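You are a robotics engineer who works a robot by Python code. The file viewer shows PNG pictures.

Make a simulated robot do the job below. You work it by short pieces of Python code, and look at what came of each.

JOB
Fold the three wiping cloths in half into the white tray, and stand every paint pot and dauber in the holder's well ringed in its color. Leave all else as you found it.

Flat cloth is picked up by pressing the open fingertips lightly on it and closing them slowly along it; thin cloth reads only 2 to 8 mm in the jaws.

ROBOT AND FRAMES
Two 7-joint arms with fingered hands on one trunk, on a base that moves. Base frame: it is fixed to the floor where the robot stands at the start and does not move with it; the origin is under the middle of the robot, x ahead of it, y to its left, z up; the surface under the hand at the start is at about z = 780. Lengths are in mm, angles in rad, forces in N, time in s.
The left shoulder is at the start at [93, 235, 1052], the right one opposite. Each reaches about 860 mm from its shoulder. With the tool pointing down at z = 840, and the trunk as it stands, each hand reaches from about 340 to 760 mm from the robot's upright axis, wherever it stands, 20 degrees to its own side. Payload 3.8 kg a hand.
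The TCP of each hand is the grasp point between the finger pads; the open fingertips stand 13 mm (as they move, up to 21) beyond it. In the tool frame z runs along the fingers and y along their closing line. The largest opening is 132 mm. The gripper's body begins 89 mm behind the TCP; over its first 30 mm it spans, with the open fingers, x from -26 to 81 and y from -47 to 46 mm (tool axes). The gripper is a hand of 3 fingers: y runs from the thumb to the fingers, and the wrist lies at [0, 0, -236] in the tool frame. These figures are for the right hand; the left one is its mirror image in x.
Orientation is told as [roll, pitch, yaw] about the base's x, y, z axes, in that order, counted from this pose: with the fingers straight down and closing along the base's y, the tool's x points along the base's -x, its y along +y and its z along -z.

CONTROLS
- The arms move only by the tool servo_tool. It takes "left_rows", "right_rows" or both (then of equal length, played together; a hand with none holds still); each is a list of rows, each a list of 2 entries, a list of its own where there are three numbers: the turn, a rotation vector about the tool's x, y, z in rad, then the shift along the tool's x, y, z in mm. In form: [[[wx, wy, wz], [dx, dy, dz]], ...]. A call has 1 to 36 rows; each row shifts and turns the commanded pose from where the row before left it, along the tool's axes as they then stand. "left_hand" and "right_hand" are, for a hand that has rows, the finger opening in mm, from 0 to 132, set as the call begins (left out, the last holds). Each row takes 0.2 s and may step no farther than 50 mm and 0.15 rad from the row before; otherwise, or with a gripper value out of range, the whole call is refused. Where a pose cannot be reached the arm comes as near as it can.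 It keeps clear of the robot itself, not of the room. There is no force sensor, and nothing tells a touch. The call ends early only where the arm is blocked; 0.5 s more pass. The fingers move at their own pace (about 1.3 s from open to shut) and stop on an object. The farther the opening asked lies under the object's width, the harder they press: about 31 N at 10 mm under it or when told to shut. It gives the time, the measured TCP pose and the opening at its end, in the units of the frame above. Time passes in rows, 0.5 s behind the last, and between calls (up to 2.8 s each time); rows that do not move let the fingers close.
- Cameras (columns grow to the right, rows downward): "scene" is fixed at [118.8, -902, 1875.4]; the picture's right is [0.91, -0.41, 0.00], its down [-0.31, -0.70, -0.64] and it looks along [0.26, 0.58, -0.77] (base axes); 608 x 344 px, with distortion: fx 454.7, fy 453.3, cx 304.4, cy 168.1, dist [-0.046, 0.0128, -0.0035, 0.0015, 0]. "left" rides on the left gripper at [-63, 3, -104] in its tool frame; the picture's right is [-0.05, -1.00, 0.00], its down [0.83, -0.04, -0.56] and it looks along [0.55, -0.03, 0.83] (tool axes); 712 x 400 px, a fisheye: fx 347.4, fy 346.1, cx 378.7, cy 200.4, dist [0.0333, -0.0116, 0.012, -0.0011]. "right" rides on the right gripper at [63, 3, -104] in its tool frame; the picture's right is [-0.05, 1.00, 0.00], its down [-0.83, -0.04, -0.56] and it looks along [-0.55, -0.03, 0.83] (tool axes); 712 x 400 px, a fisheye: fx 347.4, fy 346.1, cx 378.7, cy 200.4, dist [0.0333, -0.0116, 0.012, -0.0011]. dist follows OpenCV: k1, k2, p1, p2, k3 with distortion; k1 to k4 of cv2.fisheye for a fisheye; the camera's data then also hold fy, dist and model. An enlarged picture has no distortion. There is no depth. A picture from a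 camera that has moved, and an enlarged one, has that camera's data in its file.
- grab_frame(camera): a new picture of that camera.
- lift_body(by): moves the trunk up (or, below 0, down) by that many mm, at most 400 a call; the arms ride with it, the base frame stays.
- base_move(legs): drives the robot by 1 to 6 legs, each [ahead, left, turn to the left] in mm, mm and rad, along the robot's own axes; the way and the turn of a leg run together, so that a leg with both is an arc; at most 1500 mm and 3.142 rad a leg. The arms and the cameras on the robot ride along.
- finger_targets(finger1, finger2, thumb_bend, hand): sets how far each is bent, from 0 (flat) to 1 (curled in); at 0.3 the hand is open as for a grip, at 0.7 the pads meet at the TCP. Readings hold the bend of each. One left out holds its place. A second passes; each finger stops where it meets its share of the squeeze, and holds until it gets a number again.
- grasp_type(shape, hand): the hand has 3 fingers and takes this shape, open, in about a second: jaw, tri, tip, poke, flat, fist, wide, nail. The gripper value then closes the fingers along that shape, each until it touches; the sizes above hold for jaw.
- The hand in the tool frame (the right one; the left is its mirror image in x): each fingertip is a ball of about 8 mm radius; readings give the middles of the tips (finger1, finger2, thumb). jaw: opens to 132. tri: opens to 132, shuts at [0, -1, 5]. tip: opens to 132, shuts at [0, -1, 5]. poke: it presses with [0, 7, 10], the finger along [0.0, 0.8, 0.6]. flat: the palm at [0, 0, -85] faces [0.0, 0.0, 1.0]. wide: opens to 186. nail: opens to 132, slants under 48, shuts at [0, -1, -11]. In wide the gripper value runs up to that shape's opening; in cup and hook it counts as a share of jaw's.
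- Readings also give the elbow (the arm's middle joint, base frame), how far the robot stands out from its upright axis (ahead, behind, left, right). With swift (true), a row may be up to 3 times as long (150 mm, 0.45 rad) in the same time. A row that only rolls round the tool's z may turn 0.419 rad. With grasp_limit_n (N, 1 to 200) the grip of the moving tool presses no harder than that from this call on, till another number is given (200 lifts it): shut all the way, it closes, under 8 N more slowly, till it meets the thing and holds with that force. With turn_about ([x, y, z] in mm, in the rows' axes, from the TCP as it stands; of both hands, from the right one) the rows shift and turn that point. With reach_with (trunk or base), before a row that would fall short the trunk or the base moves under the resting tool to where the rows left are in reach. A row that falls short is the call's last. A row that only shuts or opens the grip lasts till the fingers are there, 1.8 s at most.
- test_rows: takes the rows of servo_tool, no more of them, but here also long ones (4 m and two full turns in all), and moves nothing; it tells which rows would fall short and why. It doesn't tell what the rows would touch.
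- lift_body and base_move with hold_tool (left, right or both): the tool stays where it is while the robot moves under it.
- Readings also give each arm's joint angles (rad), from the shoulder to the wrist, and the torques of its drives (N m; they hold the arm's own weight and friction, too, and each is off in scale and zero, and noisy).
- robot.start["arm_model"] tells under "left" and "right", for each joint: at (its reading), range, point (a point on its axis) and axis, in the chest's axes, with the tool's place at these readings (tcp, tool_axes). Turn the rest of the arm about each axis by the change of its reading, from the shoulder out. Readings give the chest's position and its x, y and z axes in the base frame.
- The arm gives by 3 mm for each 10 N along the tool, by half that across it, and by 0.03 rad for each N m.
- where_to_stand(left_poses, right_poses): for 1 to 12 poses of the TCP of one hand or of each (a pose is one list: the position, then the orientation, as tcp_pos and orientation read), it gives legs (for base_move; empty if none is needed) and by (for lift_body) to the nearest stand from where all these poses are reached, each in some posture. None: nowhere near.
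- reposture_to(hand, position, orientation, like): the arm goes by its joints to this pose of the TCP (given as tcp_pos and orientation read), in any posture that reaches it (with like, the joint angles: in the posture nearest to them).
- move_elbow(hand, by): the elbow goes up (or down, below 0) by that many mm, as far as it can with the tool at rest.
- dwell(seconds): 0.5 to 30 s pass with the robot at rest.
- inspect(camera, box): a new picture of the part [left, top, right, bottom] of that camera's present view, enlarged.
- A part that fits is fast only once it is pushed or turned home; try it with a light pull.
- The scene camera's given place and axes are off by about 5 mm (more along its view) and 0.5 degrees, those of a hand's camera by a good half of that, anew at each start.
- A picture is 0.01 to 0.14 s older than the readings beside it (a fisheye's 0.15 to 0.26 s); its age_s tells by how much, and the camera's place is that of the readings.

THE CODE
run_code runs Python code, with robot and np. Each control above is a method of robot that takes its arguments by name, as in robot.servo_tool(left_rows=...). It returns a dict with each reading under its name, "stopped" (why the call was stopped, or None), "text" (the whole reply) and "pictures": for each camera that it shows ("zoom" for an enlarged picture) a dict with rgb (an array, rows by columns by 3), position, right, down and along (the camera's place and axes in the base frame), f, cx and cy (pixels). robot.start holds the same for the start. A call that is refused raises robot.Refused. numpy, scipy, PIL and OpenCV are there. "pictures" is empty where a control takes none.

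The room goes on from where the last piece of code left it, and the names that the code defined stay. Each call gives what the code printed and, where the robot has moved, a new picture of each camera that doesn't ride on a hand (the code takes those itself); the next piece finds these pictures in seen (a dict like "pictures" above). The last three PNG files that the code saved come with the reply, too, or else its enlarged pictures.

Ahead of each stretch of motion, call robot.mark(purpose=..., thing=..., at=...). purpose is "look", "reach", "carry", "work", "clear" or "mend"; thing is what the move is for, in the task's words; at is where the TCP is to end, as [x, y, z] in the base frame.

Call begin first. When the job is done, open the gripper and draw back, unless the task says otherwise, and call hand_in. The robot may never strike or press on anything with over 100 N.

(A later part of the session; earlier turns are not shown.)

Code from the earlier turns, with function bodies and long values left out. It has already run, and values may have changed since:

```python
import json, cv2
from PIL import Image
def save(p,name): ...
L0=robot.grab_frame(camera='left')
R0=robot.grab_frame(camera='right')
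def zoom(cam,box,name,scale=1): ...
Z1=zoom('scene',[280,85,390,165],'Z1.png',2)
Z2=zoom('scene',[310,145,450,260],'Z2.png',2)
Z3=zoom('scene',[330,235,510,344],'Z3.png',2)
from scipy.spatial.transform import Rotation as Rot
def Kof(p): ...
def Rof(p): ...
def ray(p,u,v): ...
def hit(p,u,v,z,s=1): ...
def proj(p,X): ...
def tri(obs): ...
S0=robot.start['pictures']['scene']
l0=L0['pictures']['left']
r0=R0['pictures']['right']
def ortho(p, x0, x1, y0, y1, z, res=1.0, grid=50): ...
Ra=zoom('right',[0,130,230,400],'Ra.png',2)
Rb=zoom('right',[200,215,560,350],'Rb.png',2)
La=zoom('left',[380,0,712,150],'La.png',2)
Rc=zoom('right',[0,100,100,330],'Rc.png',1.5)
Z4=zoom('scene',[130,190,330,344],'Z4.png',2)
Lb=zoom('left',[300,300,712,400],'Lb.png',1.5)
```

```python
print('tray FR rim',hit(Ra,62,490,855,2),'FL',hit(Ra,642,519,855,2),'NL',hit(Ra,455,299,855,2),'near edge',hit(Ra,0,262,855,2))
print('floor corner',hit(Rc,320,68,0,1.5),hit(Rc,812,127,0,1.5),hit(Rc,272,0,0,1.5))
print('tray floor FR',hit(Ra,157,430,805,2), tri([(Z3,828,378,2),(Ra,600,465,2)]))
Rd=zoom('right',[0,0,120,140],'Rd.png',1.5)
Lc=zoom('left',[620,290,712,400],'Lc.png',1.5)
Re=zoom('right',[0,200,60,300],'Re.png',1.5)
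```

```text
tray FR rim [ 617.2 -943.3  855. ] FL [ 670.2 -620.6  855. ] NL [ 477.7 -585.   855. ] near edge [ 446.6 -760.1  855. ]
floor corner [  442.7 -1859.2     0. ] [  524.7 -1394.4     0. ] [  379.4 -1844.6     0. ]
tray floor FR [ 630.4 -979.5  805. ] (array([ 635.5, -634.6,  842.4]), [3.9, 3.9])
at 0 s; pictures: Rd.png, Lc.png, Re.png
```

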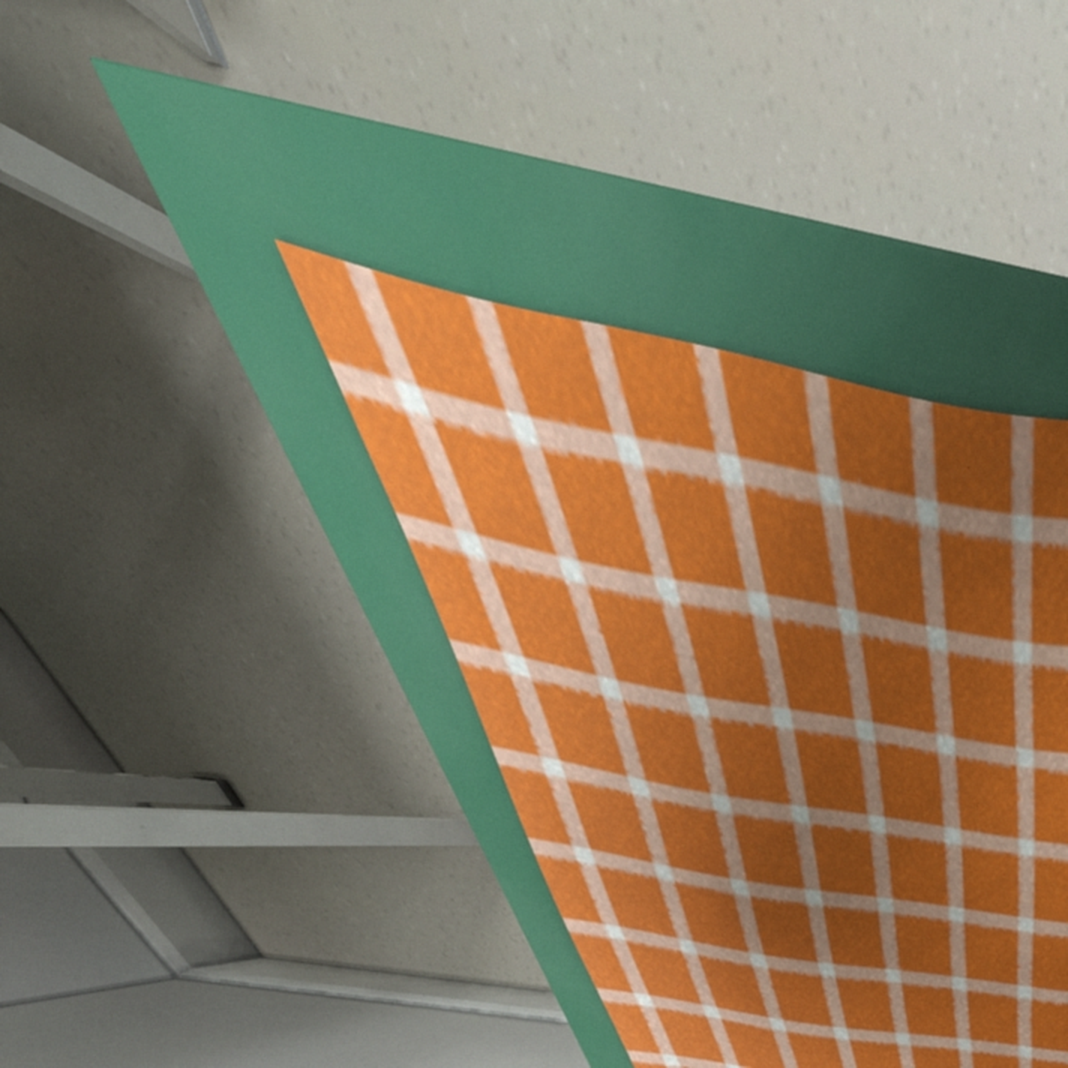

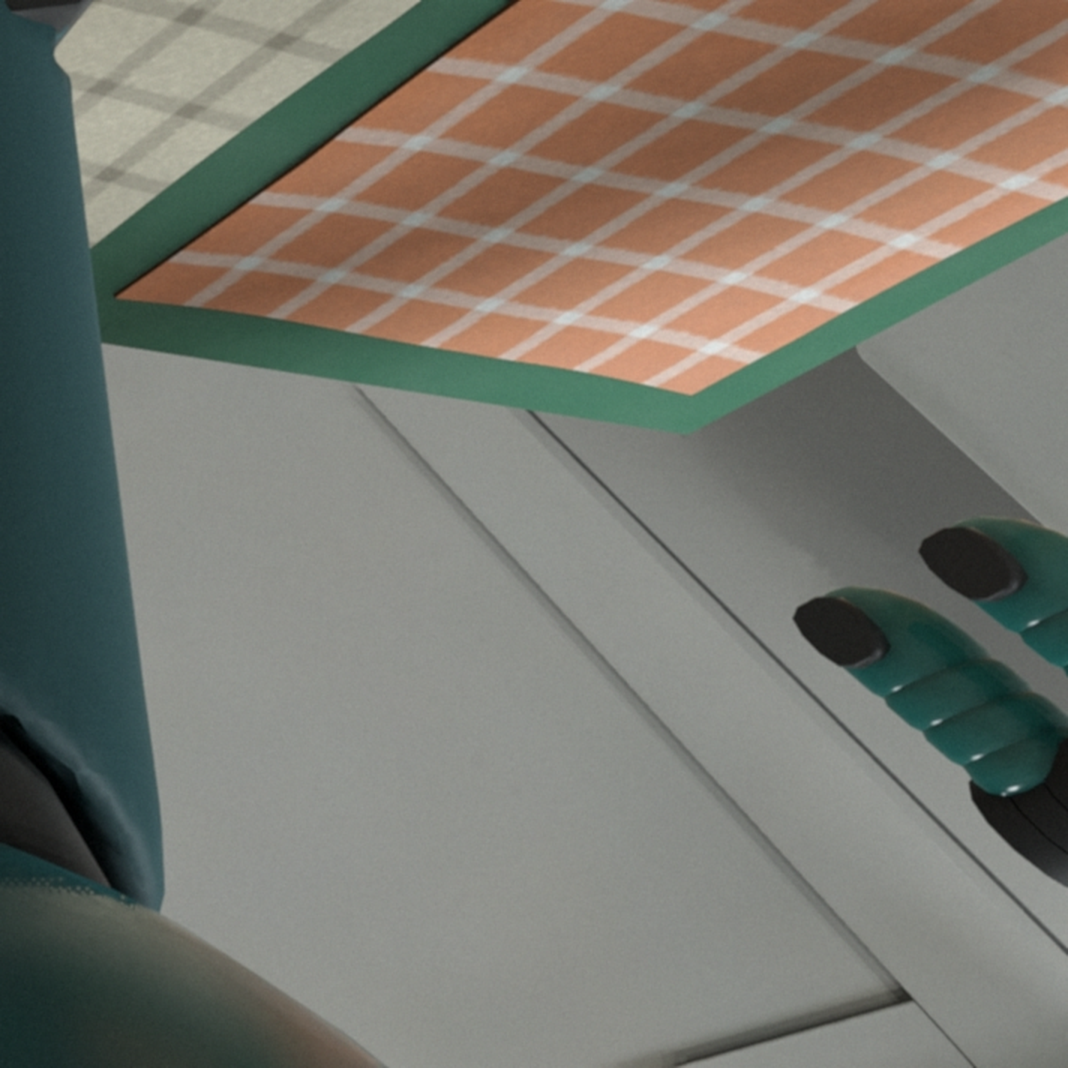

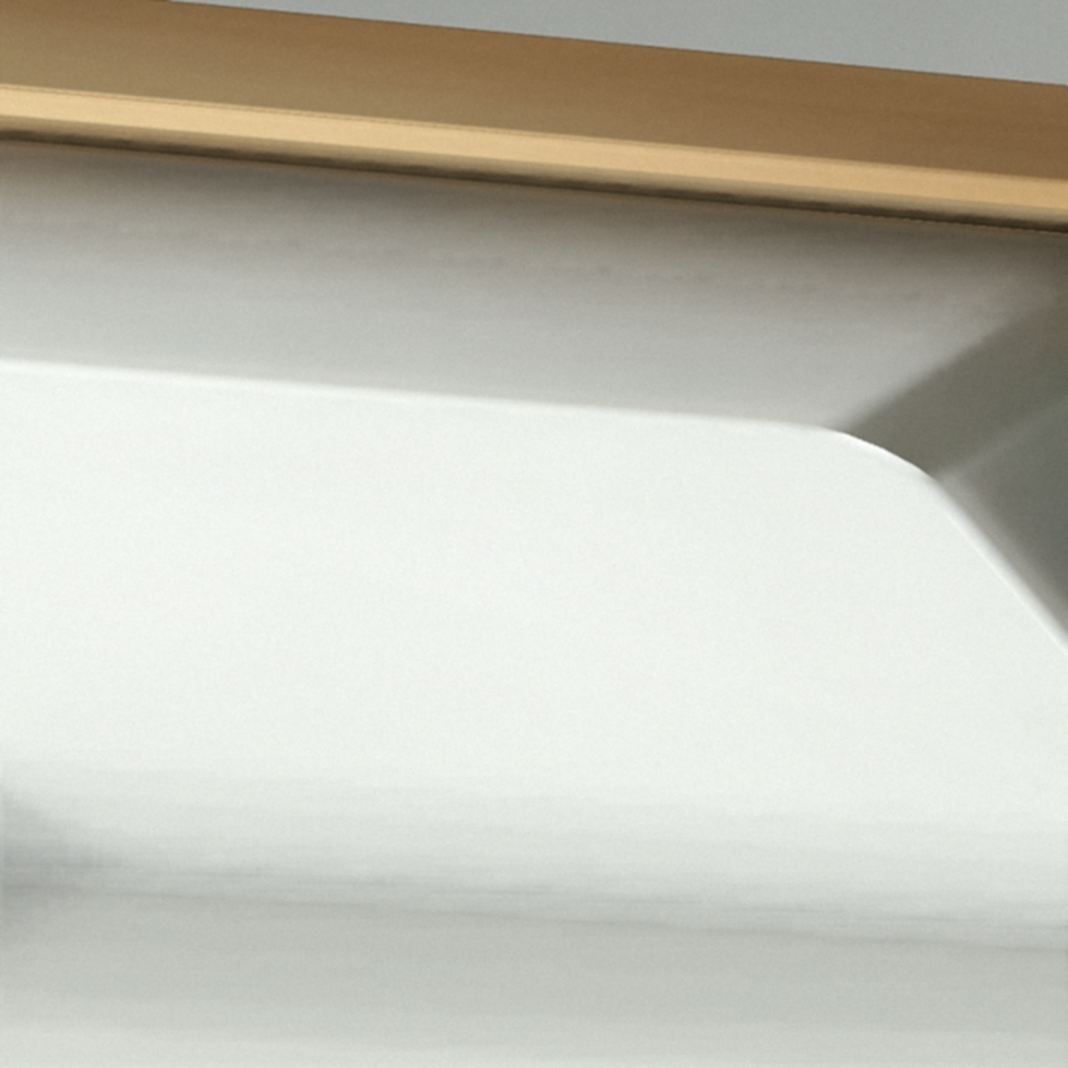

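```python
for uv in [(243,805),(222,65),(190,262),(475,830),(0,825),(0,150),(130,0)]:
    print(uv,hit(Rd,*uv,0,1.5),hit(Rd,*uv,700,1.5))
ZT=780
print('table NR',hit(Rd,91,58,ZT,1.5),hit(Lc,692,434,ZT,1.5),hit(Z4,658,663,ZT,2), tri([(Rd,91,58,1.5),(Z4,658,663,2)]),tri([(Rd,91,58,1.5),(Lc,692,434,1.5)]))
print('near edge',hit(Rd,1067,276,ZT,1.5),hit(Lb,0,355,ZT,1.5),hit(l0,285,304,ZT))
print('orange NR',hit(Rd,275,239,ZT,1.5),hit(Lc,692,395,ZT,1.5),hit(Z4,690,602,ZT,2),tri([(Rd,275,239,1.5),(Lc,692,395,1.5)]))
Rf=zoom('right',[180,0,560,120],'Rf.png',1.5)
Rg=zoom('right',[500,0,712,250],'Rg.png',1.5)
Rh=zoom('right',[0,0,40,40],'Rh.png',1)
```

```text
(243, 805) [  230.  -1673.5     0. ] [ 282.8 -704.6  700. ]
(222, 65) [ -328.9 -1115.6     0. ] [  98.1 -520.2  700. ]
(190, 262) [ -227.9 -1258.      0. ] [ 131.5 -567.3  700. ]
(475, 830) [  277.9 -1342.8     0. ] [ 298.7 -595.3  700. ]
(0, 825) [  237.1 -2075.9     0. ] [ 285.2 -837.6  700. ]
(0, 150) [ -296.9 -1380.4     0. ] [ 108.7 -607.8  700. ]
(130, 0) [ -362.  -1169.3     0. ] [  87.1 -538.   700. ]
table NR [ 144.7 -482.9  780. ] [ 119.6 -515.3  780. ] [ 130.9 -497.9  780. ] (array([ 133.8, -494.5,  767.1]), [3.0, 3.0]) (array([ 155.9, -464. ,  799. ]), [0.7, 0.7])
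near edge [ 185.1 -251.7  780. ] [276.  263.5 780. ] [277.5 273.7 780. ]
orange NR [ 170.2 -462.2  780. ] [ 144.9 -494.4  780. ] [ 158.  -473.4  780. ] (array([ 179.5, -444.5,  799.2]), [0.9, 0.9])
at 0 s; pictures: Rf.png, Rg.png, Rh.png
```

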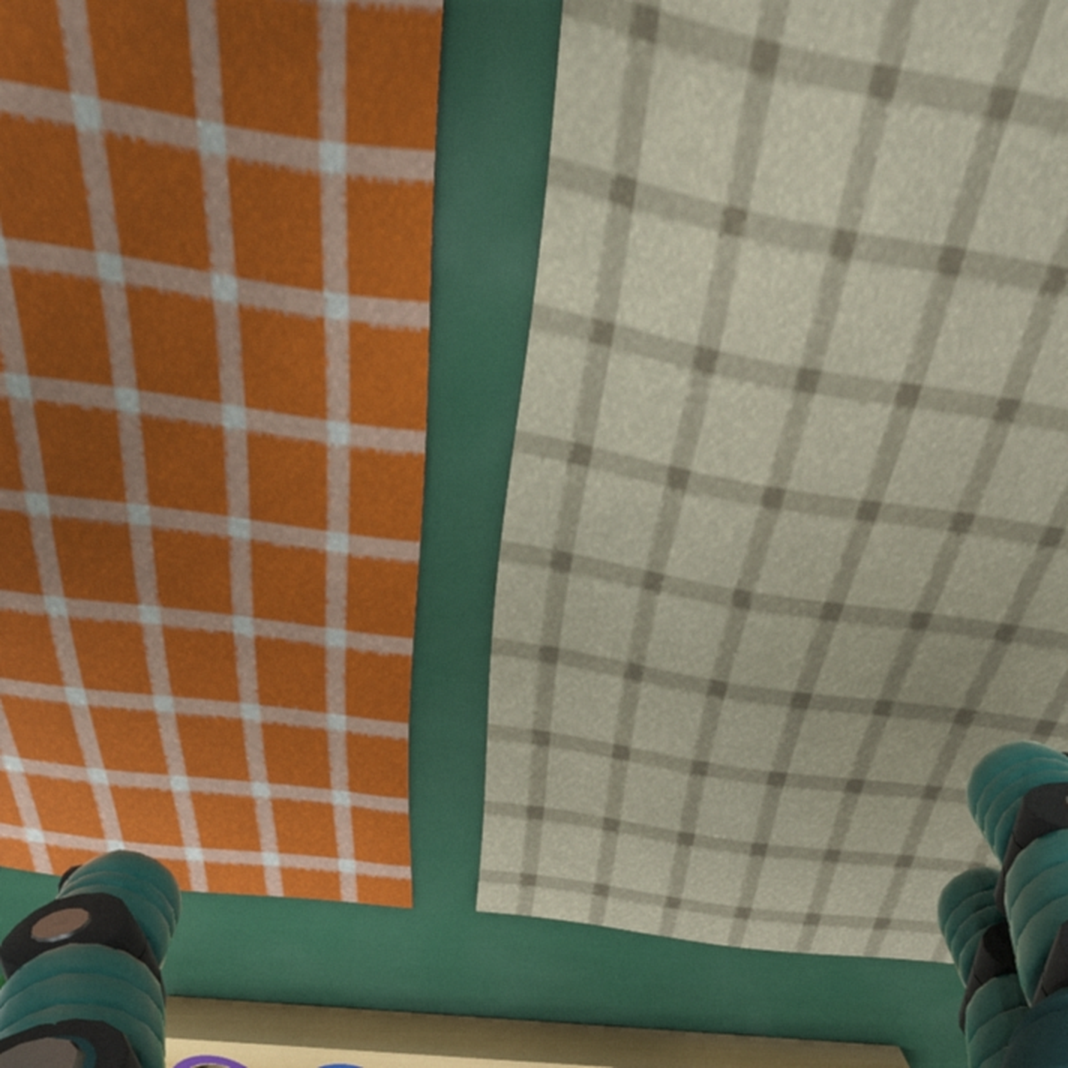

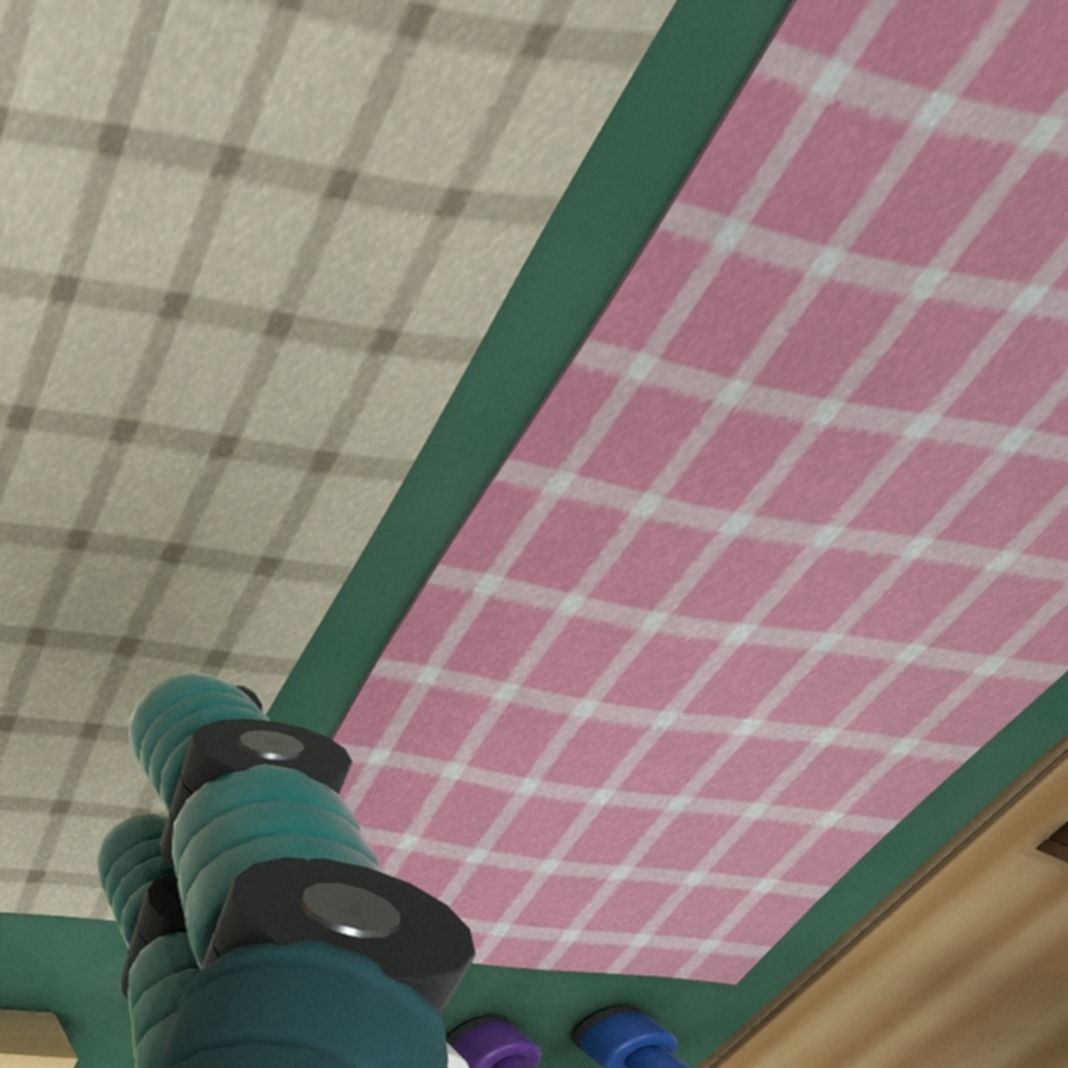

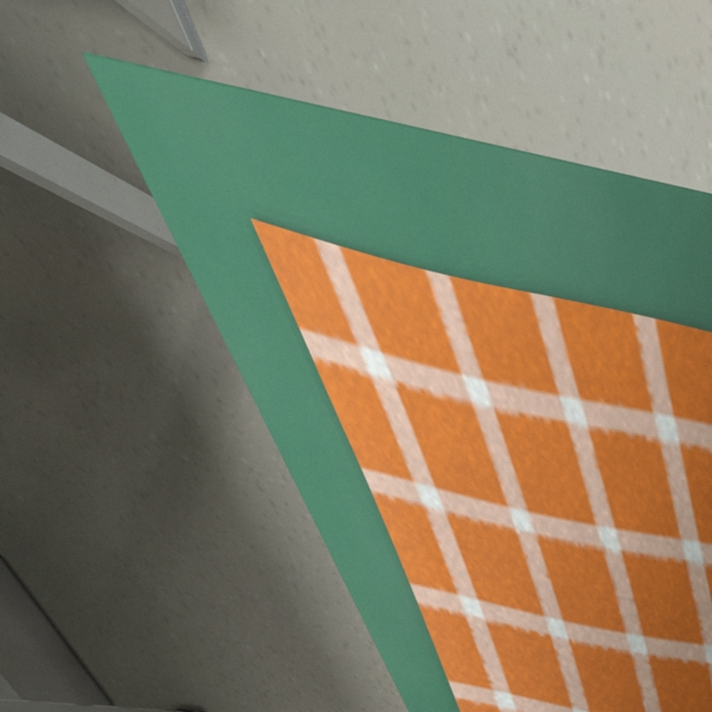

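```python
TH=np.radians(-10.5)
U=np.array([np.cos(TH),np.sin(TH),0]);V=np.array([-np.sin(TH),np.cos(TH),0]);ZZ=np.array([0,0,1.])
def T(u,v,z): return u*U+v*V+z*ZZ
def toT(X): X=np.array(X,float); return np.stack([X@U,X@V,X[...,2]],-1)
R0m=np.diag([-1.,1,-1])
def ori2R(o): return Rot.from_euler('xyz',o).as_matrix()@R0m
def R2ori(R): return Rot.from_matrix(R@R0m.T).as_euler('xyz')
AM=robot.start['arm_model']
def fk(hand,q,full=False):
    m=AM[hand]; pts=np.array(m['point'],float); ax=np.array(m['axis'],float); ax/=np.linalg.norm(ax,axis=1)[:,None]
    R=np.eye(3); t=np.zeros(3); P=[];A=[]
    for i in range(7):
        P.append(R@pts[i]+t);A.append(R@ax[i])
        Ri=Rot.from_rotvec(ax[i]*(q[i]-m['at'][i])).as_matrix()
        t=R@(pts[i]-Ri@pts[i])+t; R=R@Ri
    p=R@np.array(m['tcp'])+t; Rt=R@np.array(m['tool_axes']).T
    return (p,Rt,np.array(P),np.array(A)) if full else (p,Rt)
def chest_of(r): return np.array(r['chest position'],float),np.array(r['chest axes'],float).T
def chest_at(x,y,h,r=None):
    c,C=chest_of(robot.start); Rz=Rot.from_euler('z',h).as_matrix()
    return Rz@(c-np.array([3.5,1,0]))+np.array([x,y,0]),Rz@C
def ik(hand,p,R,chest,q0,it=60):
    c,C=chest; pl=C.T@(p-c); Rl=C.T@R; q=np.array(q0,float); rg=np.array(AM[hand]['range'])
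    for k in range(it):
        pp,RR,P,A=fk(hand,q,True)
        e=np.r_[(pl-pp)/300,Rot.from_matrix(Rl@RR.T).as_rotvec()]
        if np.linalg.norm(e)<1e-4: break
        J=np.vstack([np.cross(A,pp-P).T/300,A.T])
        w=np.ones(7)
        for rep in range(2):
            Jw=J*w; dq=w*(Jw.T@np.linalg.solve(Jw@Jw.T+1e-3*np.eye(6),e))
            bad=((q+dq<rg[:,0]+.03)&(dq<0))|((q+dq>rg[:,1]-.03)&(dq>0))
            if not bad.any(): break
            w[bad]=0.01
        q=np.clip(q+dq*min(1,0.3/max(abs(dq).max(),1e-9)),rg[:,0]+.02,rg[:,1]-.02)
    pp,RR,P,A=fk(hand,q,True)
    return q,np.linalg.norm(pl-pp),np.linalg.norm(Rot.from_matrix(Rl@RR.T).as_rotvec()),(C@P.T).T+c
c,C=chest_of(robot.start)
for h in ('left','right'):
    p,R=fk(h,robot.start[h+'_joint angles']); print(h,C@p+c,np.round(R2ori(C@R),3).tolist())
ZT=778
print('pink',[toT(hit(l0,*uv,ZT)) for uv in [(305,294),(487,321),(611,117),(357,32)]])
print('pink scene',[toT(hit(S0,*uv,ZT)) for uv in [(215,122),(221,170.5)]], 'Lb',[toT(hit(Lb,*uv,ZT,1.5)) for uv in [(20,335),(342,389),(607,7)]],'Rg',toT(hit(Rg,739,984,ZT,1.5)))
print('grey',[toT(hit(Lb,*uv,ZT,1.5)) for uv in [(376,391),(660,17),(1048,125)]],toT(hit(Rb,573,387,ZT,2)),toT(hit(Z2,311,449,ZT,2)))
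print('orange',toT(hit(Rd,275,239,ZT,1.5)),toT(hit(Z4,690,602,ZT,2)),toT(hit(Rb,478,383,ZT,2)),toT(hit(Z2,331,494,ZT,2)),toT(hit(Ra,691,140,ZT,2)),toT(hit(Z3,219,412,ZT,2)))
print('tray',[toT(x) for x in (hit(Ra,62,490,855,2),hit(Ra,642,519,855,2),hit(Ra,455,299,855,2),hit(Ra,0,262,855,2))])
print('tray scene',[toT(hit(Z3,*uv,855,2)) for uv in [(480,690),(392,445),(420,410),(825,311),(880,335),(1055,690)]])
print('table back edge',[toT(hit(Z3,*uv,ZT,2)) for uv in [(597,0),(747,327)]],toT(hit(Z1,760,86,ZT,2)),toT(hit(Z2,585,0,ZT,2)),toT(hit(Rb,1265,922,ZT,2)))
print('table near',toT(hit(Z4,658,663,ZT,2)),toT(hit(Z4,555,0,ZT,2)),toT(hit(l0,285,304,ZT)),toT(hit(S0,207,119,ZT)))
```

```text
left [539.5 177.3 932.8] [-0.006, 0.0, 0.001]
right [ 371.2 -228.1  941.9] [0.009, -0.005, 0.006]
pink [array([245.9, 297.9, 778. ]), array([240.4,  67.4, 778. ]), array([525.5,  64.5, 778. ]), array([527.9, 295.2, 778. ])]
pink scene [array([244.1, 294. , 778. ]), array([238.3,  72.9, 778. ])] Lb [array([244. , 298.6, 778. ]), array([238.2,  66.2, 778. ]), array([525.1,  64.2, 778. ])] Rg [524.7 300.5 778. ]
grey [array([241.5,  41.1, 778. ]), array([526.7,  37.3, 778. ]), array([ 524.4, -200.4,  778. ])] [ 526.9 -176.1  778. ] [ 521.7 -185.3  778. ]
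orange [ 250.9 -425.3  778. ] [ 241.5 -435.9  778. ] [ 529.  -201.8  778. ] [ 524.1 -212.   778. ] [ 528.3 -426.9  778. ] [ 523.2 -438.1  778. ]
tray [array([ 778.7, -815.1,  855. ]), array([ 772.1, -488.1,  855. ]), array([ 576.3, -488.1,  855. ]), array([ 577.6, -666. ,  855. ])]
tray scene [array([ 565.1, -589.2,  855. ]), array([ 565.9, -495.9,  855. ]), array([ 581.1, -485.3,  855. ]), array([ 749.5, -484.2,  855. ]), array([ 765.9, -498.4,  855. ]), array([ 765.3, -637.3,  855. ])]
table back edge [array([ 750.9, -291.3,  778. ]), array([ 749.9, -454.4,  778. ])] [745.5 317.  778. ] [747.6  62.3 778. ] [744.2 112.6 778. ]
table near [ 219.4 -464.9  778. ] [216.1   0.3 778. ] [220.4 319.9 778. ] [218.7 315.3 778. ]
at 0 s; pictures: none, as the robot has not moved
```

```python
def RT(yaw_deg,fwd=0,left=0):
    # yaw counted in the table frame; fwd/left: fingers lean towards +u/+v (deg)
    R=Rot.from_euler('z',TH+np.radians(yaw_deg)).as_matrix()@R0m
    return Rot.from_rotvec(-V*np.radians(fwd)+U*np.radians(left)).as_matrix()@R
def pose6(p,R): return [float(x) for x in np.r_[p,R2ori(R)]]
ST=dict(robot.start)
CMD={h:(np.array(ST[h+'_tcp_pos'],float),ori2R(ST[h+'_orientation'])) for h in('left','right')}
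def rows_from(p0,R0,poses):
    rows=[];p,R=p0,R0
    for (p1,R1) in poses:
        rows.append([Rot.from_matrix(R.T@R1).as_rotvec().tolist(),(R.T@(p1-p)).tolist()]); p,R=p1,R1
    return rows
r=robot.test_rows(left_rows=rows_from(*CMD['left'],[(T(383,267,880),RT(90)),(T(383,267,795),RT(90))]),right_rows=rows_from(*CMD['right'],[(T(383,97,880),RT(90)),(T(383,97,795),RT(90))]))
print(r['text'])
vc=-635
LP=[pose6(T(735,vc+85,1000),RT(90,30)),pose6(T(735,vc+85,935),RT(90,30)),pose6(T(605,vc+85,835),RT(90,5))]
RP=[pose6(T(735,vc-85,1000),RT(90,30)),pose6(T(735,vc-85,935),RT(90,30)),pose6(T(605,vc-85,835),RT(90,5))]
r=robot.where_to_stand(left_poses=LP,right_poses=RP); print(r['text'])
for (su,sv,hd) in [(0,-540,-10.5),(0,-480,-18),(0,-450,-20.5),(20,-560,-10.5)]:
    b=T(su,sv,0); ch=chest_at(b[0],b[1],np.radians(hd))
    print('stand',su,sv,hd)
    for h,s in(('left',1),('right',-1)):
        q=ST[h+'_joint angles']
        for p,R in [(T(383,-324+85*s,795),RT(90)),(T(420,-400+85*s,1010),RT(90,25)),(T(735,vc+85*s,1000),RT(90,30)),(T(735,vc+85*s,935),RT(90,30)),(T(605,vc+85*s,835),RT(90,5))]:
            q,e,er,P=ik(h,p,R,ch,q); print('  ',h,np.round(q,2).tolist(),round(e,1),round(er,3),toT(P[3]))
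print('foot',toT(hit(Z4,590,545,20,2)),toT(hit(Z4,600,625,20,2)),'knee',toT(hit(Z4,572,420,430,2)),'table leg',toT(hit(Z4,705,675,745,2)),toT(hit(Z4,770,660,745,2)))
```

```text
every row is in reach
left fingertips at the last pose, as now bent (base frame): [[355.0, 218.0, 790.0], [350.0, 194.0, 790.0], [499.0, 179.0, 791.0]]
right fingertips at the last pose, as now bent (base frame): [[319.0, 27.0, 790.0], [324.0, 51.0, 790.0], [468.0, 12.0, 791.0]]
legs: [[0.0, -750.0, 0.0]]
by: 0.0
stand 0 -540 -10.5
   left [0.85, 1.34, -0.2, 2.29, -1.69, 1.82, 1.0] 0.0 0.0 [202.2 -11.1 961.9]
   left [1.72, 1.4, -0.42, 2.37, -1.45, 1.92, 1.35] 0.0 0.0 [ 284.4  -50.  1090.3]
   left [2.22, 0.41, -1.01, 0.76, -2.08, 1.52, 0.78] 0.0 0.0 [ 404.7 -359.4 1114.5]
   left [2.1, 0.43, -1.04, 0.88, -2.12, 1.46, 0.87] 0.0 0.0 [ 411.5 -342.2 1075.5]
   left [1.9, 0.47, -0.98, 1.16, -1.9, 1.74, 1.03] 0.0 0.0 [ 411.6 -312.2 1015.4]
   right [1.88, 0.25, -1.14, 1.62, 1.35, -1.75, -1.42] 0.0 0.0 [ 398.2 -704.   984.8]
   right [2.35, 0.59, -1.09, 1.92, 1.54, -1.86, -1.31] 0.0 0.0 [ 395.  -768.9 1167.7]
   right [2.12, 0.93, -1.12, 1.17, 1.29, -1.46, -2.44] 0.0 0.0 [ 386.5 -889.8 1117.8]
   right [2.01, 0.95, -1.15, 1.26, 1.24, -1.37, -2.37] 0.0 0.0 [ 386.1 -902.6 1086.5]
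   right [1.85, 1.01, -1.15, 1.48, 1.49, -1.58, -2.26] 0.0 0.0 [ 373.8 -931.4 1050.4]
stand 0 -480 -18
   left [0.75, 1.19, -0.06, 2.41, -1.72, 1.99, 1.21] 0.0 0.0 [258.4   6.8 915.1]
   left [1.82, 1.37, -0.48, 2.44, -1.39, 1.98, 1.61] 0.0 0.0 [ 355.5  -43.8 1103.2]
   left [2.21, 0.47, -1.03, 0.81, -2.09, 1.57, 0.89] 0.0 0.0 [ 429.9 -334.5 1114.8]
   left [2.09, 0.49, -1.06, 0.93, -2.13, 1.51, 0.98] 0.0 0.0 [ 437.7 -318.9 1076.7]
   left [1.89, 0.51, -0.98, 1.18, -1.9, 1.74, 1.14] 0.0 0.0 [ 439.6 -294.1 1015.7]
   right [1.87, 0.28, -1.15, 1.7, 1.36, -1.75, -1.5] 0.0 0.0 [ 373.9 -704.   983.4]
   right [2.31, 0.63, -1.05, 1.98, 1.53, -1.83, -1.43] 0.0 0.0 [ 362.2 -774.  1160. ]
   right [2.14, 0.79, -1.09, 0.96, 1.29, -1.42, -2.64] 0.0 0.0 [ 356.5 -837.1 1115.4]
   right [2.02, 0.81, -1.11, 1.06, 1.25, -1.33, -2.57] 0.0 0.0 [ 355.1 -852.4 1081.6]
   right [1.87, 0.9, -1.12, 1.32, 1.46, -1.6, -2.45] 0.0 0.0 [ 338.3 -887.9 1044.5]
stand 0 -450 -20.5
   left [0.8, 1.18, -0.11, 2.45, -1.71, 1.99, 1.32] 0.0 0.0 [287.7  19.5 914.8]
   left [1.92, 1.34, -0.58, 2.44, -1.37, 1.98, 1.72] 0.0 0.0 [ 382.5  -43.4 1115.5]
   left [2.23, 0.45, -1.07, 0.76, -2.08, 1.56, 0.91] 0.0 0.0 [ 433.1 -330.1 1119. ]
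   left [2.11, 0.48, -1.09, 0.89, -2.11, 1.5, 1.0] 0.0 0.0 [ 442.6 -314.  1081.2]
   left [1.91, 0.5, -1.01, 1.14, -1.88, 1.73, 1.17] 0.0 0.0 [ 447.  -289.1 1020.7]
   right [1.85, 0.32, -1.14, 1.75, 1.36, -1.76, -1.54] 0.0 0.0 [ 363.1 -702.9  980.2]
   right [2.28, 0.67, -1.02, 2.01, 1.53, -1.83, -1.49] 0.0 0.0 [ 347.5 -774.3 1153.7]
   right [2.14, 0.75, -1.07, 0.86, 1.29, -1.4, -2.74] 0.0 0.0 [ 346.1 -809.3 1114.4]
   right [2.03, 0.77, -1.09, 0.98, 1.26, -1.31, -2.66] 0.0 0.0 [ 343.9 -826.2 1079.3]
   right [1.87, 0.87, -1.1, 1.25, 1.44, -1.6, -2.54] 0.0 0.0 [ 324.5 -865.2 1041.7]
stand 20 -560 -10.5
   left [0.68, 1.45, -0.09, 2.33, -1.64, 1.72, 0.96] 0.0 0.0 [190.6 -14.2 987.9]
   left [1.57, 1.42, -0.21, 2.41, -1.4, 1.99, 1.34] 0.0 0.0 [ 291.   -58.4 1073.4]
   left [2.15, 0.52, -0.95, 1.0, -2.11, 1.61, 0.86] 0.0 0.0 [ 430.7 -340.  1101.2]
   left [2.03, 0.53, -0.99, 1.1, -2.15, 1.54, 0.93] 0.0 0.0 [ 433.9 -326.3 1062.7]
   left [1.83, 0.54, -0.93, 1.33, -1.91, 1.79, 1.09] 0.0 0.0 [ 429.  -303.9 1001.6]
   right [1.91, 0.2, -1.17, 1.6, 1.36, -1.73, -1.37] 0.0 0.0 [ 413.8 -703.5  989.7]
   right [2.39, 0.52, -1.1, 1.91, 1.56, -1.85, -1.25] 0.0 0.0 [ 411.  -765.7 1175.4]
   right [2.13, 0.94, -1.14, 1.28, 1.29, -1.49, -2.34] 0.0 0.0 [ 404.5 -913.2 1120.7]
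   right [2.02, 0.96, -1.17, 1.36, 1.24, -1.39, -2.27] 0.0 0.0 [ 404.7 -924.8 1089.9]
   right [1.87, 1.01, -1.17, 1.57, 1.5, -1.58, -2.16] 0.0 0.0 [ 394.4 -950.3 1053.2]
foot [129.7 -62.5  20. ] [ 129.2 -141.    20. ] knee [ 161.9 -137.1  430. ] table leg [ 242.1 -465.6  745. ] [ 278.9 -466.   745. ]
at 0 s; pictures: scene
```

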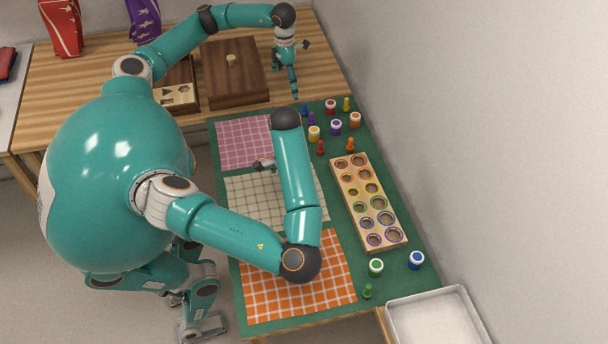

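```python
from scipy.spatial.transform import Slerp
HANDS=('left','right')
def upd(r):
    global ST
    ST={**ST,**{k:v for k,v in r.items() if k!='pictures'}}
def meas(h): return np.array(ST[h+'_tcp_pos'],float),ori2R(ST[h+'_orientation'])
def plan(wp,step=45,rot=0.135,blend=25,ease=True,start=None,endstep=None):
    hs=list(wp); n=len(wp[hs[0]])
    W={h:[(start or CMD)[h]]+list(wp[h]) for h in hs}
    steps=step if np.ndim(step) else [step]*n
    # dense path, parameter in rows at full speed
    dur=[max(max(np.linalg.norm(W[h][i+1][0]-W[h][i][0])/steps[i],np.linalg.norm(Rot.from_matrix(W[h][i][1].T@W[h][i+1][1]).as_rotvec())/rot) for h in hs)+1e-4 for i in range(n)]
    ts=np.r_[0,np.cumsum(dur)]; Tt=ts[-1]
    a=min(1.5,Tt) if ease else 0
    N=int(np.ceil(Tt+a-1e-6)); N=max(N,1)
    tt=np.arange(1,N+1)/N*(Tt+a)
    if a>0:
        s=np.where(tt<a,tt**2/(2*a),np.where(tt>Tt,Tt-(Tt+a-tt)**2/(2*a),tt-a/2))
    else: s=tt
    s=np.clip(s,0,Tt); s[-1]=Tt
    out={}
    for h in hs:
        P=np.array([w[0] for w in W[h]]); sl=Slerp(ts,Rot.from_matrix([w[1] for w in W[h]]))
        f=lambda x:np.stack([np.interp(x,ts,P[:,k]) for k in range(3)],-1)
        pp=f(s)
        for i in range(1,n):   # round the corners
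            l0_=np.linalg.norm(P[i]-P[i-1]); l1_=np.linalg.norm(P[i+1]-P[i])
            if l0_<1e-3 or l1_<1e-3 or blend<=0: continue
            b0=min(blend/l0_,0.5)*dur[i-1]; b1=min(blend/l1_,0.5)*dur[i]; b0=b1=min(b0,b1)
            A,B=f(ts[i]-b0),f(ts[i]+b1)
            for j in np.where((s>ts[i]-b0)&(s<ts[i]+b1))[0]:
                w=(s[j]-ts[i]+b0)/(b0+b1); pp[j]=(1-w)**2*A+2*w*(1-w)*P[i]+w*w*B
        out[h]=list(zip(pp,sl(s).as_matrix()))
    return out
def show(hs=HANDS):
    for h in hs:
        p,R=meas(h); pc,Rc_=CMD[h]
        print(h,'uvz',toT(p),'err',toT(p-pc),'rot err',np.round(Rot.from_matrix(R@Rc_.T).as_rotvec(),3).tolist(),'w',ST[h+'_gripper_width'],'q',np.round(ST[h+'_joint angles'],2).tolist(),'elb',toT(ST[h+'_elbow']))
    print('clock',ST['clock'],'chest',ST['chest position'],'base',ST['robot x, y, heading'],'stopped',ST['stopped'])
def play(poses,grip=None,test=False,quiet=False,**kw):
    args={h+'_rows':rows_from(*CMD[h],poses[h]) for h in poses}
    if test:
        r=robot.test_rows(**args); print(len(next(iter(poses.values()))),'rows:',r['text'].split('\n')[0] if 'every row' in r['text'] else r['text']); return 'every row is in reach' in r['text']
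    for h,g in (grip or {}).items(): args[h+'_hand']=g
    r=robot.servo_tool(**args,**kw); upd(r)
    for h in poses: CMD[h]=poses[h][-1]
    if r['stopped']: print('STOPPED',r['text'])
    if not quiet: show(list(poses))
    return r
def go(wp,grip=None,test=False,step=45,rot=0.135,blend=25,ease=True,**kw):
    return play(plan(wp,step,rot,blend,ease),grip,test,**kw)
def pic(cam,name=None,scale=1.5):
    p=robot.grab_frame(camera=cam)['pictures'][cam]
    if name:
        im=Image.fromarray(p['rgb']); im.resize((int(im.width*scale),int(im.height*scale)),Image.LANCZOS).save(name)
    return p
print('box corner',[ (toT(x[0]),x[1]) for x in [tri([(l0,232,146),(S0,267,88)]),tri([(l0,262,111),(S0,269,99)])]])
wp={'left':[(T(383,267,875),RT(90))],'right':[(T(383,97,875),RT(90))]}
if go(wp,test=True):
    robot.mark(purpose='reach',thing='pink wiping cloth',at=T(383,97,797).tolist())
    r=go(wp,grip={'left':60,'right':60}); print(r['text'])
    l1=pic('left','l1.png'); r1=pic('right','r1.png')
```

```text
box corner [(array([443.3, 363.7, 830.5]), [1.6, 1.6]), (array([449.3, 359.1, 780.3]), [4.6, 4.6])]
12 rows: every row is in reach
left uvz [382.9 266.6 875.2] err [-0.1 -0.4  0.2] rot err [0.002, -0.001, 0.0] w 59.5 q [1.83, 1.33, -1.05, 2.18, -1.41, 1.65, 1.11] elb [ 224.1  518.6 1084.1]
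right uvz [382.7  97.1 875.1] err [-0.3  0.1  0.1] rot err [-0.004, 0.005, -0.002] w 59.8 q [2.01, 0.63, -1.13, 1.93, 1.65, -1.73, -1.22] elb [ 457.9 -187.7 1063.1]
clock 2.9 chest [46.6, -0.0, 1049.0] base [3.5, 1.0, -0.001] stopped None
clock: 2.9
left_tcp_pos: [425.1, 192.4, 875.2]
left_orientation: [-0.001, -0.002, 1.388]
left_gripper_width: 59.5
left_shape: jaw
left_bend: [0.52, 0.52, 0.52]
left_fingertips: [[-11.5, 37.9, 5.8], [11.6, 37.6, 5.6], [-0.2, -39.5, 3.2]]
left_joint angles: [1.827, 1.333, -1.051, 2.18, -1.41, 1.648, 1.108]
left_joint torques: [11.67, 3.48, 5.31, -1.84, -0.12, 0.19, -0.06]
left_elbow: [314.9, 469.1, 1084.1]
right_tcp_pos: [394.0, 25.7, 875.1]
right_orientation: [0.004, 0.005, 1.386]
right_gripper_width: 59.8
right_shape: jaw
right_bend: [0.52, 0.52, 0.52]
right_fingertips: [[10.9, 38.1, 4.4], [-12.0, 38.2, 5.1], [0.0, -39.2, 3.4]]
right_joint angles: [2.014, 0.632, -1.126, 1.927, 1.646, -1.733, -1.215]
right_joint torques: [13.94, 3.97, 6.33, -0.19, -0.12, -0.18, -0.1]
right_elbow: [416.0, -268.0, 1063.1]
left joints allow a turn about the tool's z of: [4.014, -1.92]
right joints allow a turn about the tool's z of: [4.189, -1.745]
trunk travel left (down, up): [-350.0, 132.0]
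robot x, y, heading: [3.5, 1.0, -0.001]
stands out: [500.0, 280.0, 530.0, 330.0]
chest position: [46.6, -0.0, 1049.0]
chest axes: [[0.874, 0.0, -0.4859], [0.0, 1.0, 0.0], [0.4859, -0.0001, 0.874]]
at 3 s; pictures: scene, l1.png, r1.png
```

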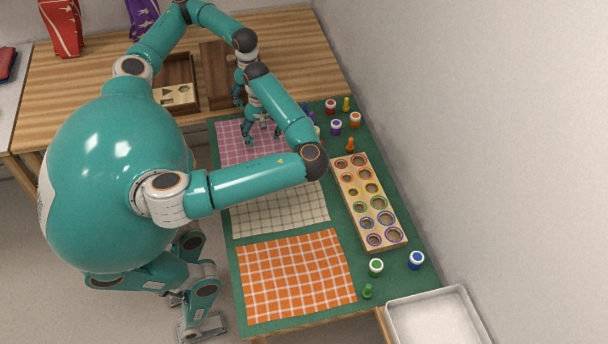

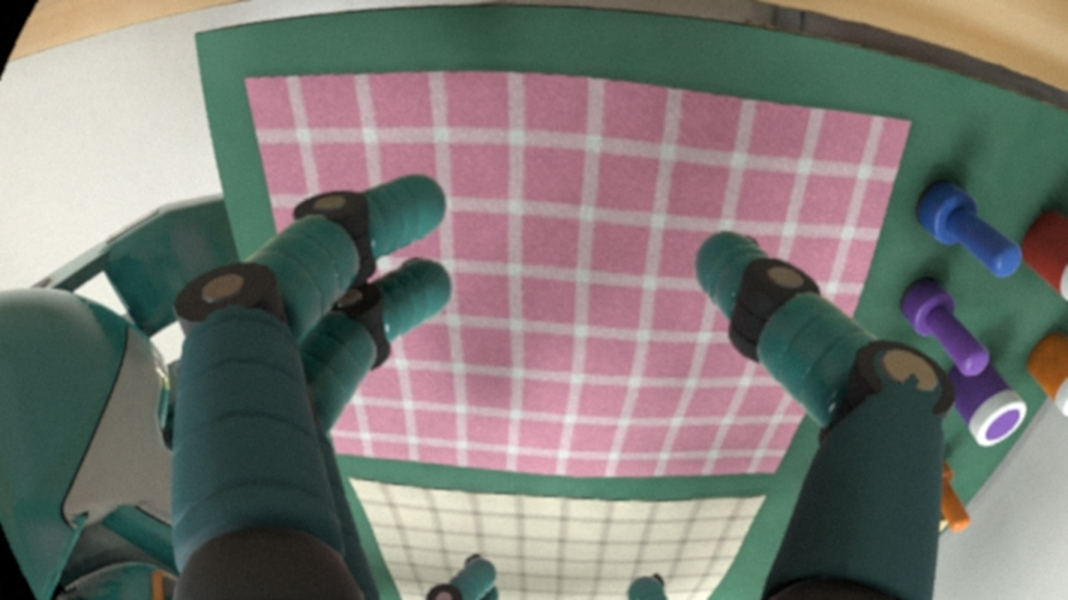

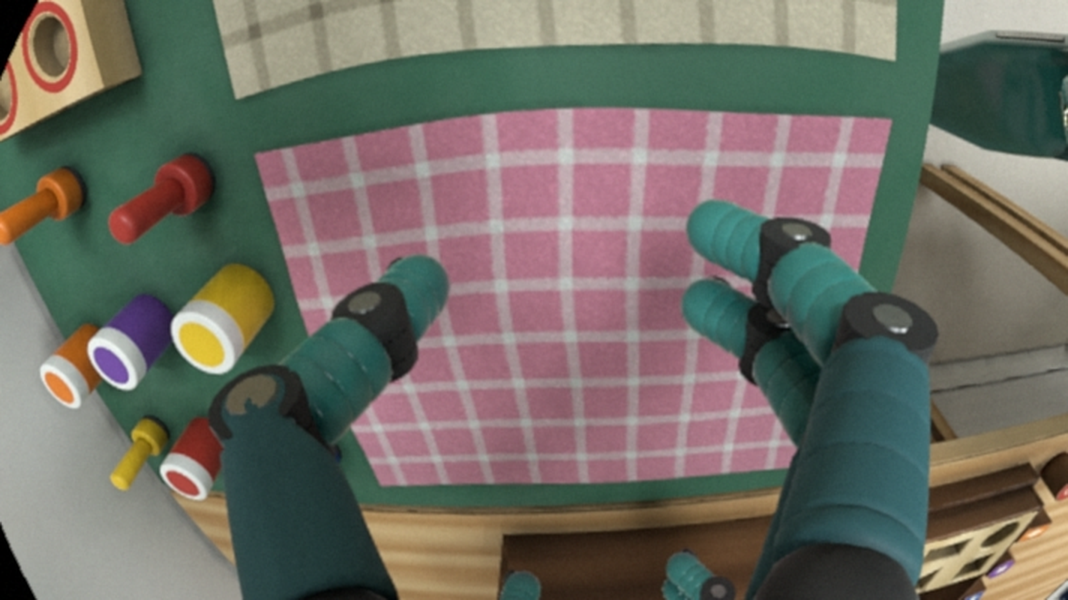

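```python
def P_(x): return (toT(x[0]),x[1])
print('left own: NL',P_(tri([(l0,305,294),(l1,245,78,1.5)])),'FL',P_(tri([(l0,357,32),(l1,911,121,1.5)])),'FR',P_(tri([(La,709,955,2),(l1,776,473,1.5)])),'grey FR',P_(tri([(La,792,969,2),(l1,765,495,1.5)])))
print('right own: FL',P_(tri([(Rg,739,984,1.5),(r1,380,486,1.5)])),'holder',P_(tri([(Rb,1210,592,2),(r1,141,75,1.5)])))
print('stereo FL',P_(tri([(l1,911,121,1.5),(r1,380,486,1.5)])),'FR',P_(tri([(l1,776,473,1.5),(r1,255,154,1.5)])),'grey FL',P_(tri([(l1,765,495,1.5),(r1,236,99,1.5)])),'grey NL',P_(tri([(l1,350,479,1.5),(r1,895,60,1.5)])))
for z in (778,781):
    print(z,'l',[toT(hit(l1,*uv,z,1.5)) for uv in [(245,78),(911,121),(776,473)]],'r',[toT(hit(r1,*uv,z,1.5)) for uv in [(891,119),(255,154),(380,486)]])
def orthoT(p,u0,u1,v0,v1,z,res=0.5,grid=50):
    us=np.arange(u1,u0,-res); vs=np.arange(v1,v0,-res)
    UU,VV=np.meshgrid(us,vs,indexing='ij')
    P=UU.ravel()[:,None]*U+VV.ravel()[:,None]*V+z*ZZ
    uv=proj(p,P).astype(np.float32); c=(P-np.array(p['position']))@Rof(p); uv[c[:,2]<=0]=-10
    im=np.ascontiguousarray(cv2.remap(p['rgb'],uv[:,0].reshape(UU.shape),uv[:,1].reshape(UU.shape),cv2.INTER_CUBIC))
    if grid:
        ov=im.copy()
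        for x in np.arange(np.ceil(u0/grid)*grid,u1,grid):
            r=int(round((u1-x)/res)); cv2.line(ov,(0,r),(im.shape[1],r),(0,255,255),1)
            for I in (im,ov): cv2.putText(I,str(int(x)),(2,r-2),0,0.45,(255,255,0),1)
        for y in np.arange(np.ceil(v0/grid)*grid,v1,grid):
            c=int(round((v1-y)/res)); cv2.line(ov,(c,0),(c,im.shape[0]),(0,255,255),1)
            for I in (im,ov): cv2.putText(I,str(int(y)),(c+2,12),0,0.45,(255,255,0),1)
        im=cv2.addWeighted(im,0.65,ov,0.35,0)
    return im
Image.fromarray(np.hstack([orthoT(l1,200,570,20,340,779),orthoT(r1,200,570,20,340,779)])).save('o1.png')
Z5=zoom('scene',[215,60,315,160],'Z5.png',2)
```

```text
left own: NL (array([240.2, 299.2, 772.6]), [1.2, 1.2]) FL (array([528.4, 296.9, 779.4]), [1.7, 1.7]) FR (array([526.2,  69.9, 783.5]), [1.2, 1.2]) grey FR (array([528.1,  42.1, 781.7]), [1.4, 1.4])
right own: FL (array([542.5, 348.5, 749.9]), [0.9, 0.9]) holder (array([586.7,  33.1, 766.1]), [0.6, 0.6])
stereo FL (array([519.2, 299.9, 786.9]), [3.1, 3.1]) FR (array([518.1,  80.3, 788. ]), [3.7, 3.7]) grey FL (array([519.8,  55.2, 787.5]), [2.9, 2.9]) grey NL (array([250. ,  54.2, 786.2]), [0.3, 0.3])
778 l [array([244.4, 301.1, 778. ]), array([529.8, 298.3, 778. ]), array([530.3,  64.5, 778. ])] r [array([242.6,  81. , 778. ]), array([520.5,  82. , 778. ]), array([521.7, 309.4, 778. ])]
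781 l [array([246.4, 301.5, 781. ]), array([527.5, 298.8, 781. ]), array([528. ,  68.5, 781. ])] r [array([244.7,  80.4, 781. ]), array([518.4,  81.3, 781. ]), array([519.6, 305.3, 781. ])]
at 3 s; pictures: o1.png, Z5.png
```

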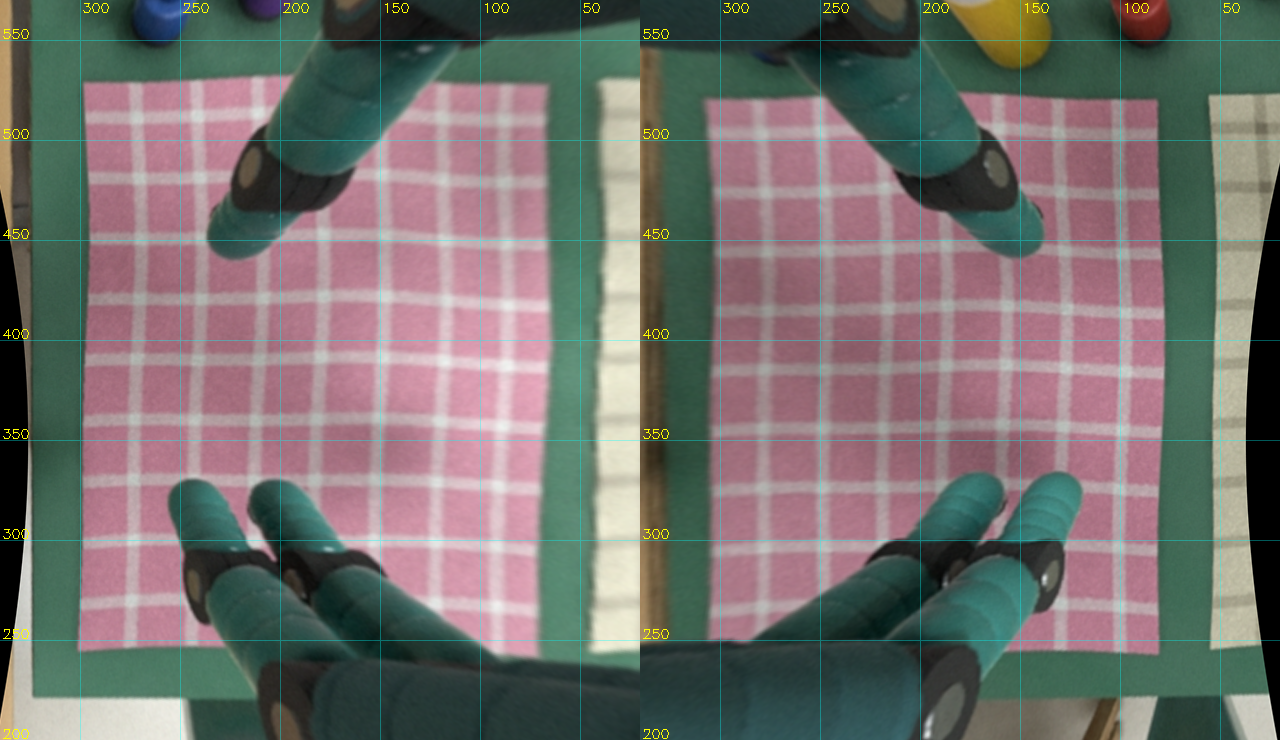

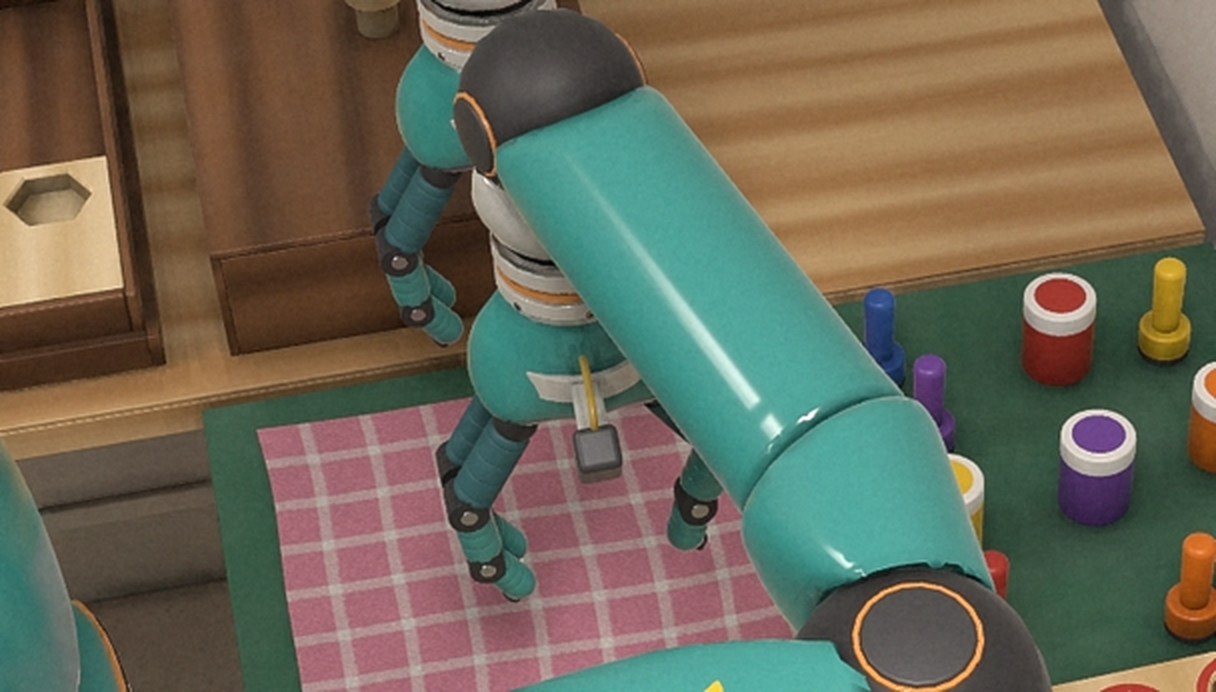

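```python
def tips(h,st=None):
    st=st or ST; p=np.array(st[h+'_tcp_pos']); R=ori2R(st[h+'_orientation']); return np.array(st[h+'_fingertips'])@R.T+p
def overlay(p,pts,name=None,scale=1.5,rad=None,col=(255,255,0),im=None):
    if im is None: im=cv2.resize(p['rgb'],None,fx=scale,fy=scale,interpolation=cv2.INTER_CUBIC)
    uv=(proj(p,pts)+.5)*scale-.5
    for X,(a,b) in zip(np.atleast_2d(pts),uv):
        if abs(a)>1e4 or abs(b)>1e4: continue
        cv2.drawMarker(im,(int(round(a)),int(round(b))),col,cv2.MARKER_CROSS,8,1)
        if rad:
            d=X-p['position']; d/=np.linalg.norm(d); e1=np.cross(d,[.3,.5,.8]); e1/=np.linalg.norm(e1); e2=np.cross(d,e1)
            t=np.linspace(0,2*np.pi,40)[:,None]; c=(proj(p,X+rad*(np.cos(t)*e1+np.sin(t)*e2))+.5)*scale-.5
            cv2.polylines(im,[np.round(c*8).astype(np.int32)],True,col,1,cv2.LINE_AA,3)
    if name: Image.fromarray(im).save(name)
    return im
zl=robot.inspect(camera='left',box=[220,80,540,240])['pictures']['zoom']; zr=robot.inspect(camera='right',box=[220,80,540,240])['pictures']['zoom']
a=overlay(zl,tips('left'),rad=8,scale=1.6); b=overlay(zr,tips('right'),rad=8,scale=1.6)
Image.fromarray(np.vstack([a[250:850],b[250:850]])).save('o1.png')
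ST1=dict(ST)
for h,p in(('left',l1),('right',r1)):
    pp,R=meas(h); print(h,np.round(R.T@(p['position']-pp),2),np.round(R.T@Rof(p),4).tolist())
```

```text
left [ -63.4    5.1 -103.4] [[-0.051, 0.8291, 0.5568], [-0.9987, -0.0423, -0.0286], [-0.0002, -0.5575, 0.8301]]
right [  62.5    2.5 -104.2] [[-0.0532, -0.8319, -0.5524], [0.9986, -0.0442, -0.0297], [0.0003, -0.5532, 0.833]]
at 3 s; pictures: o1.png
```

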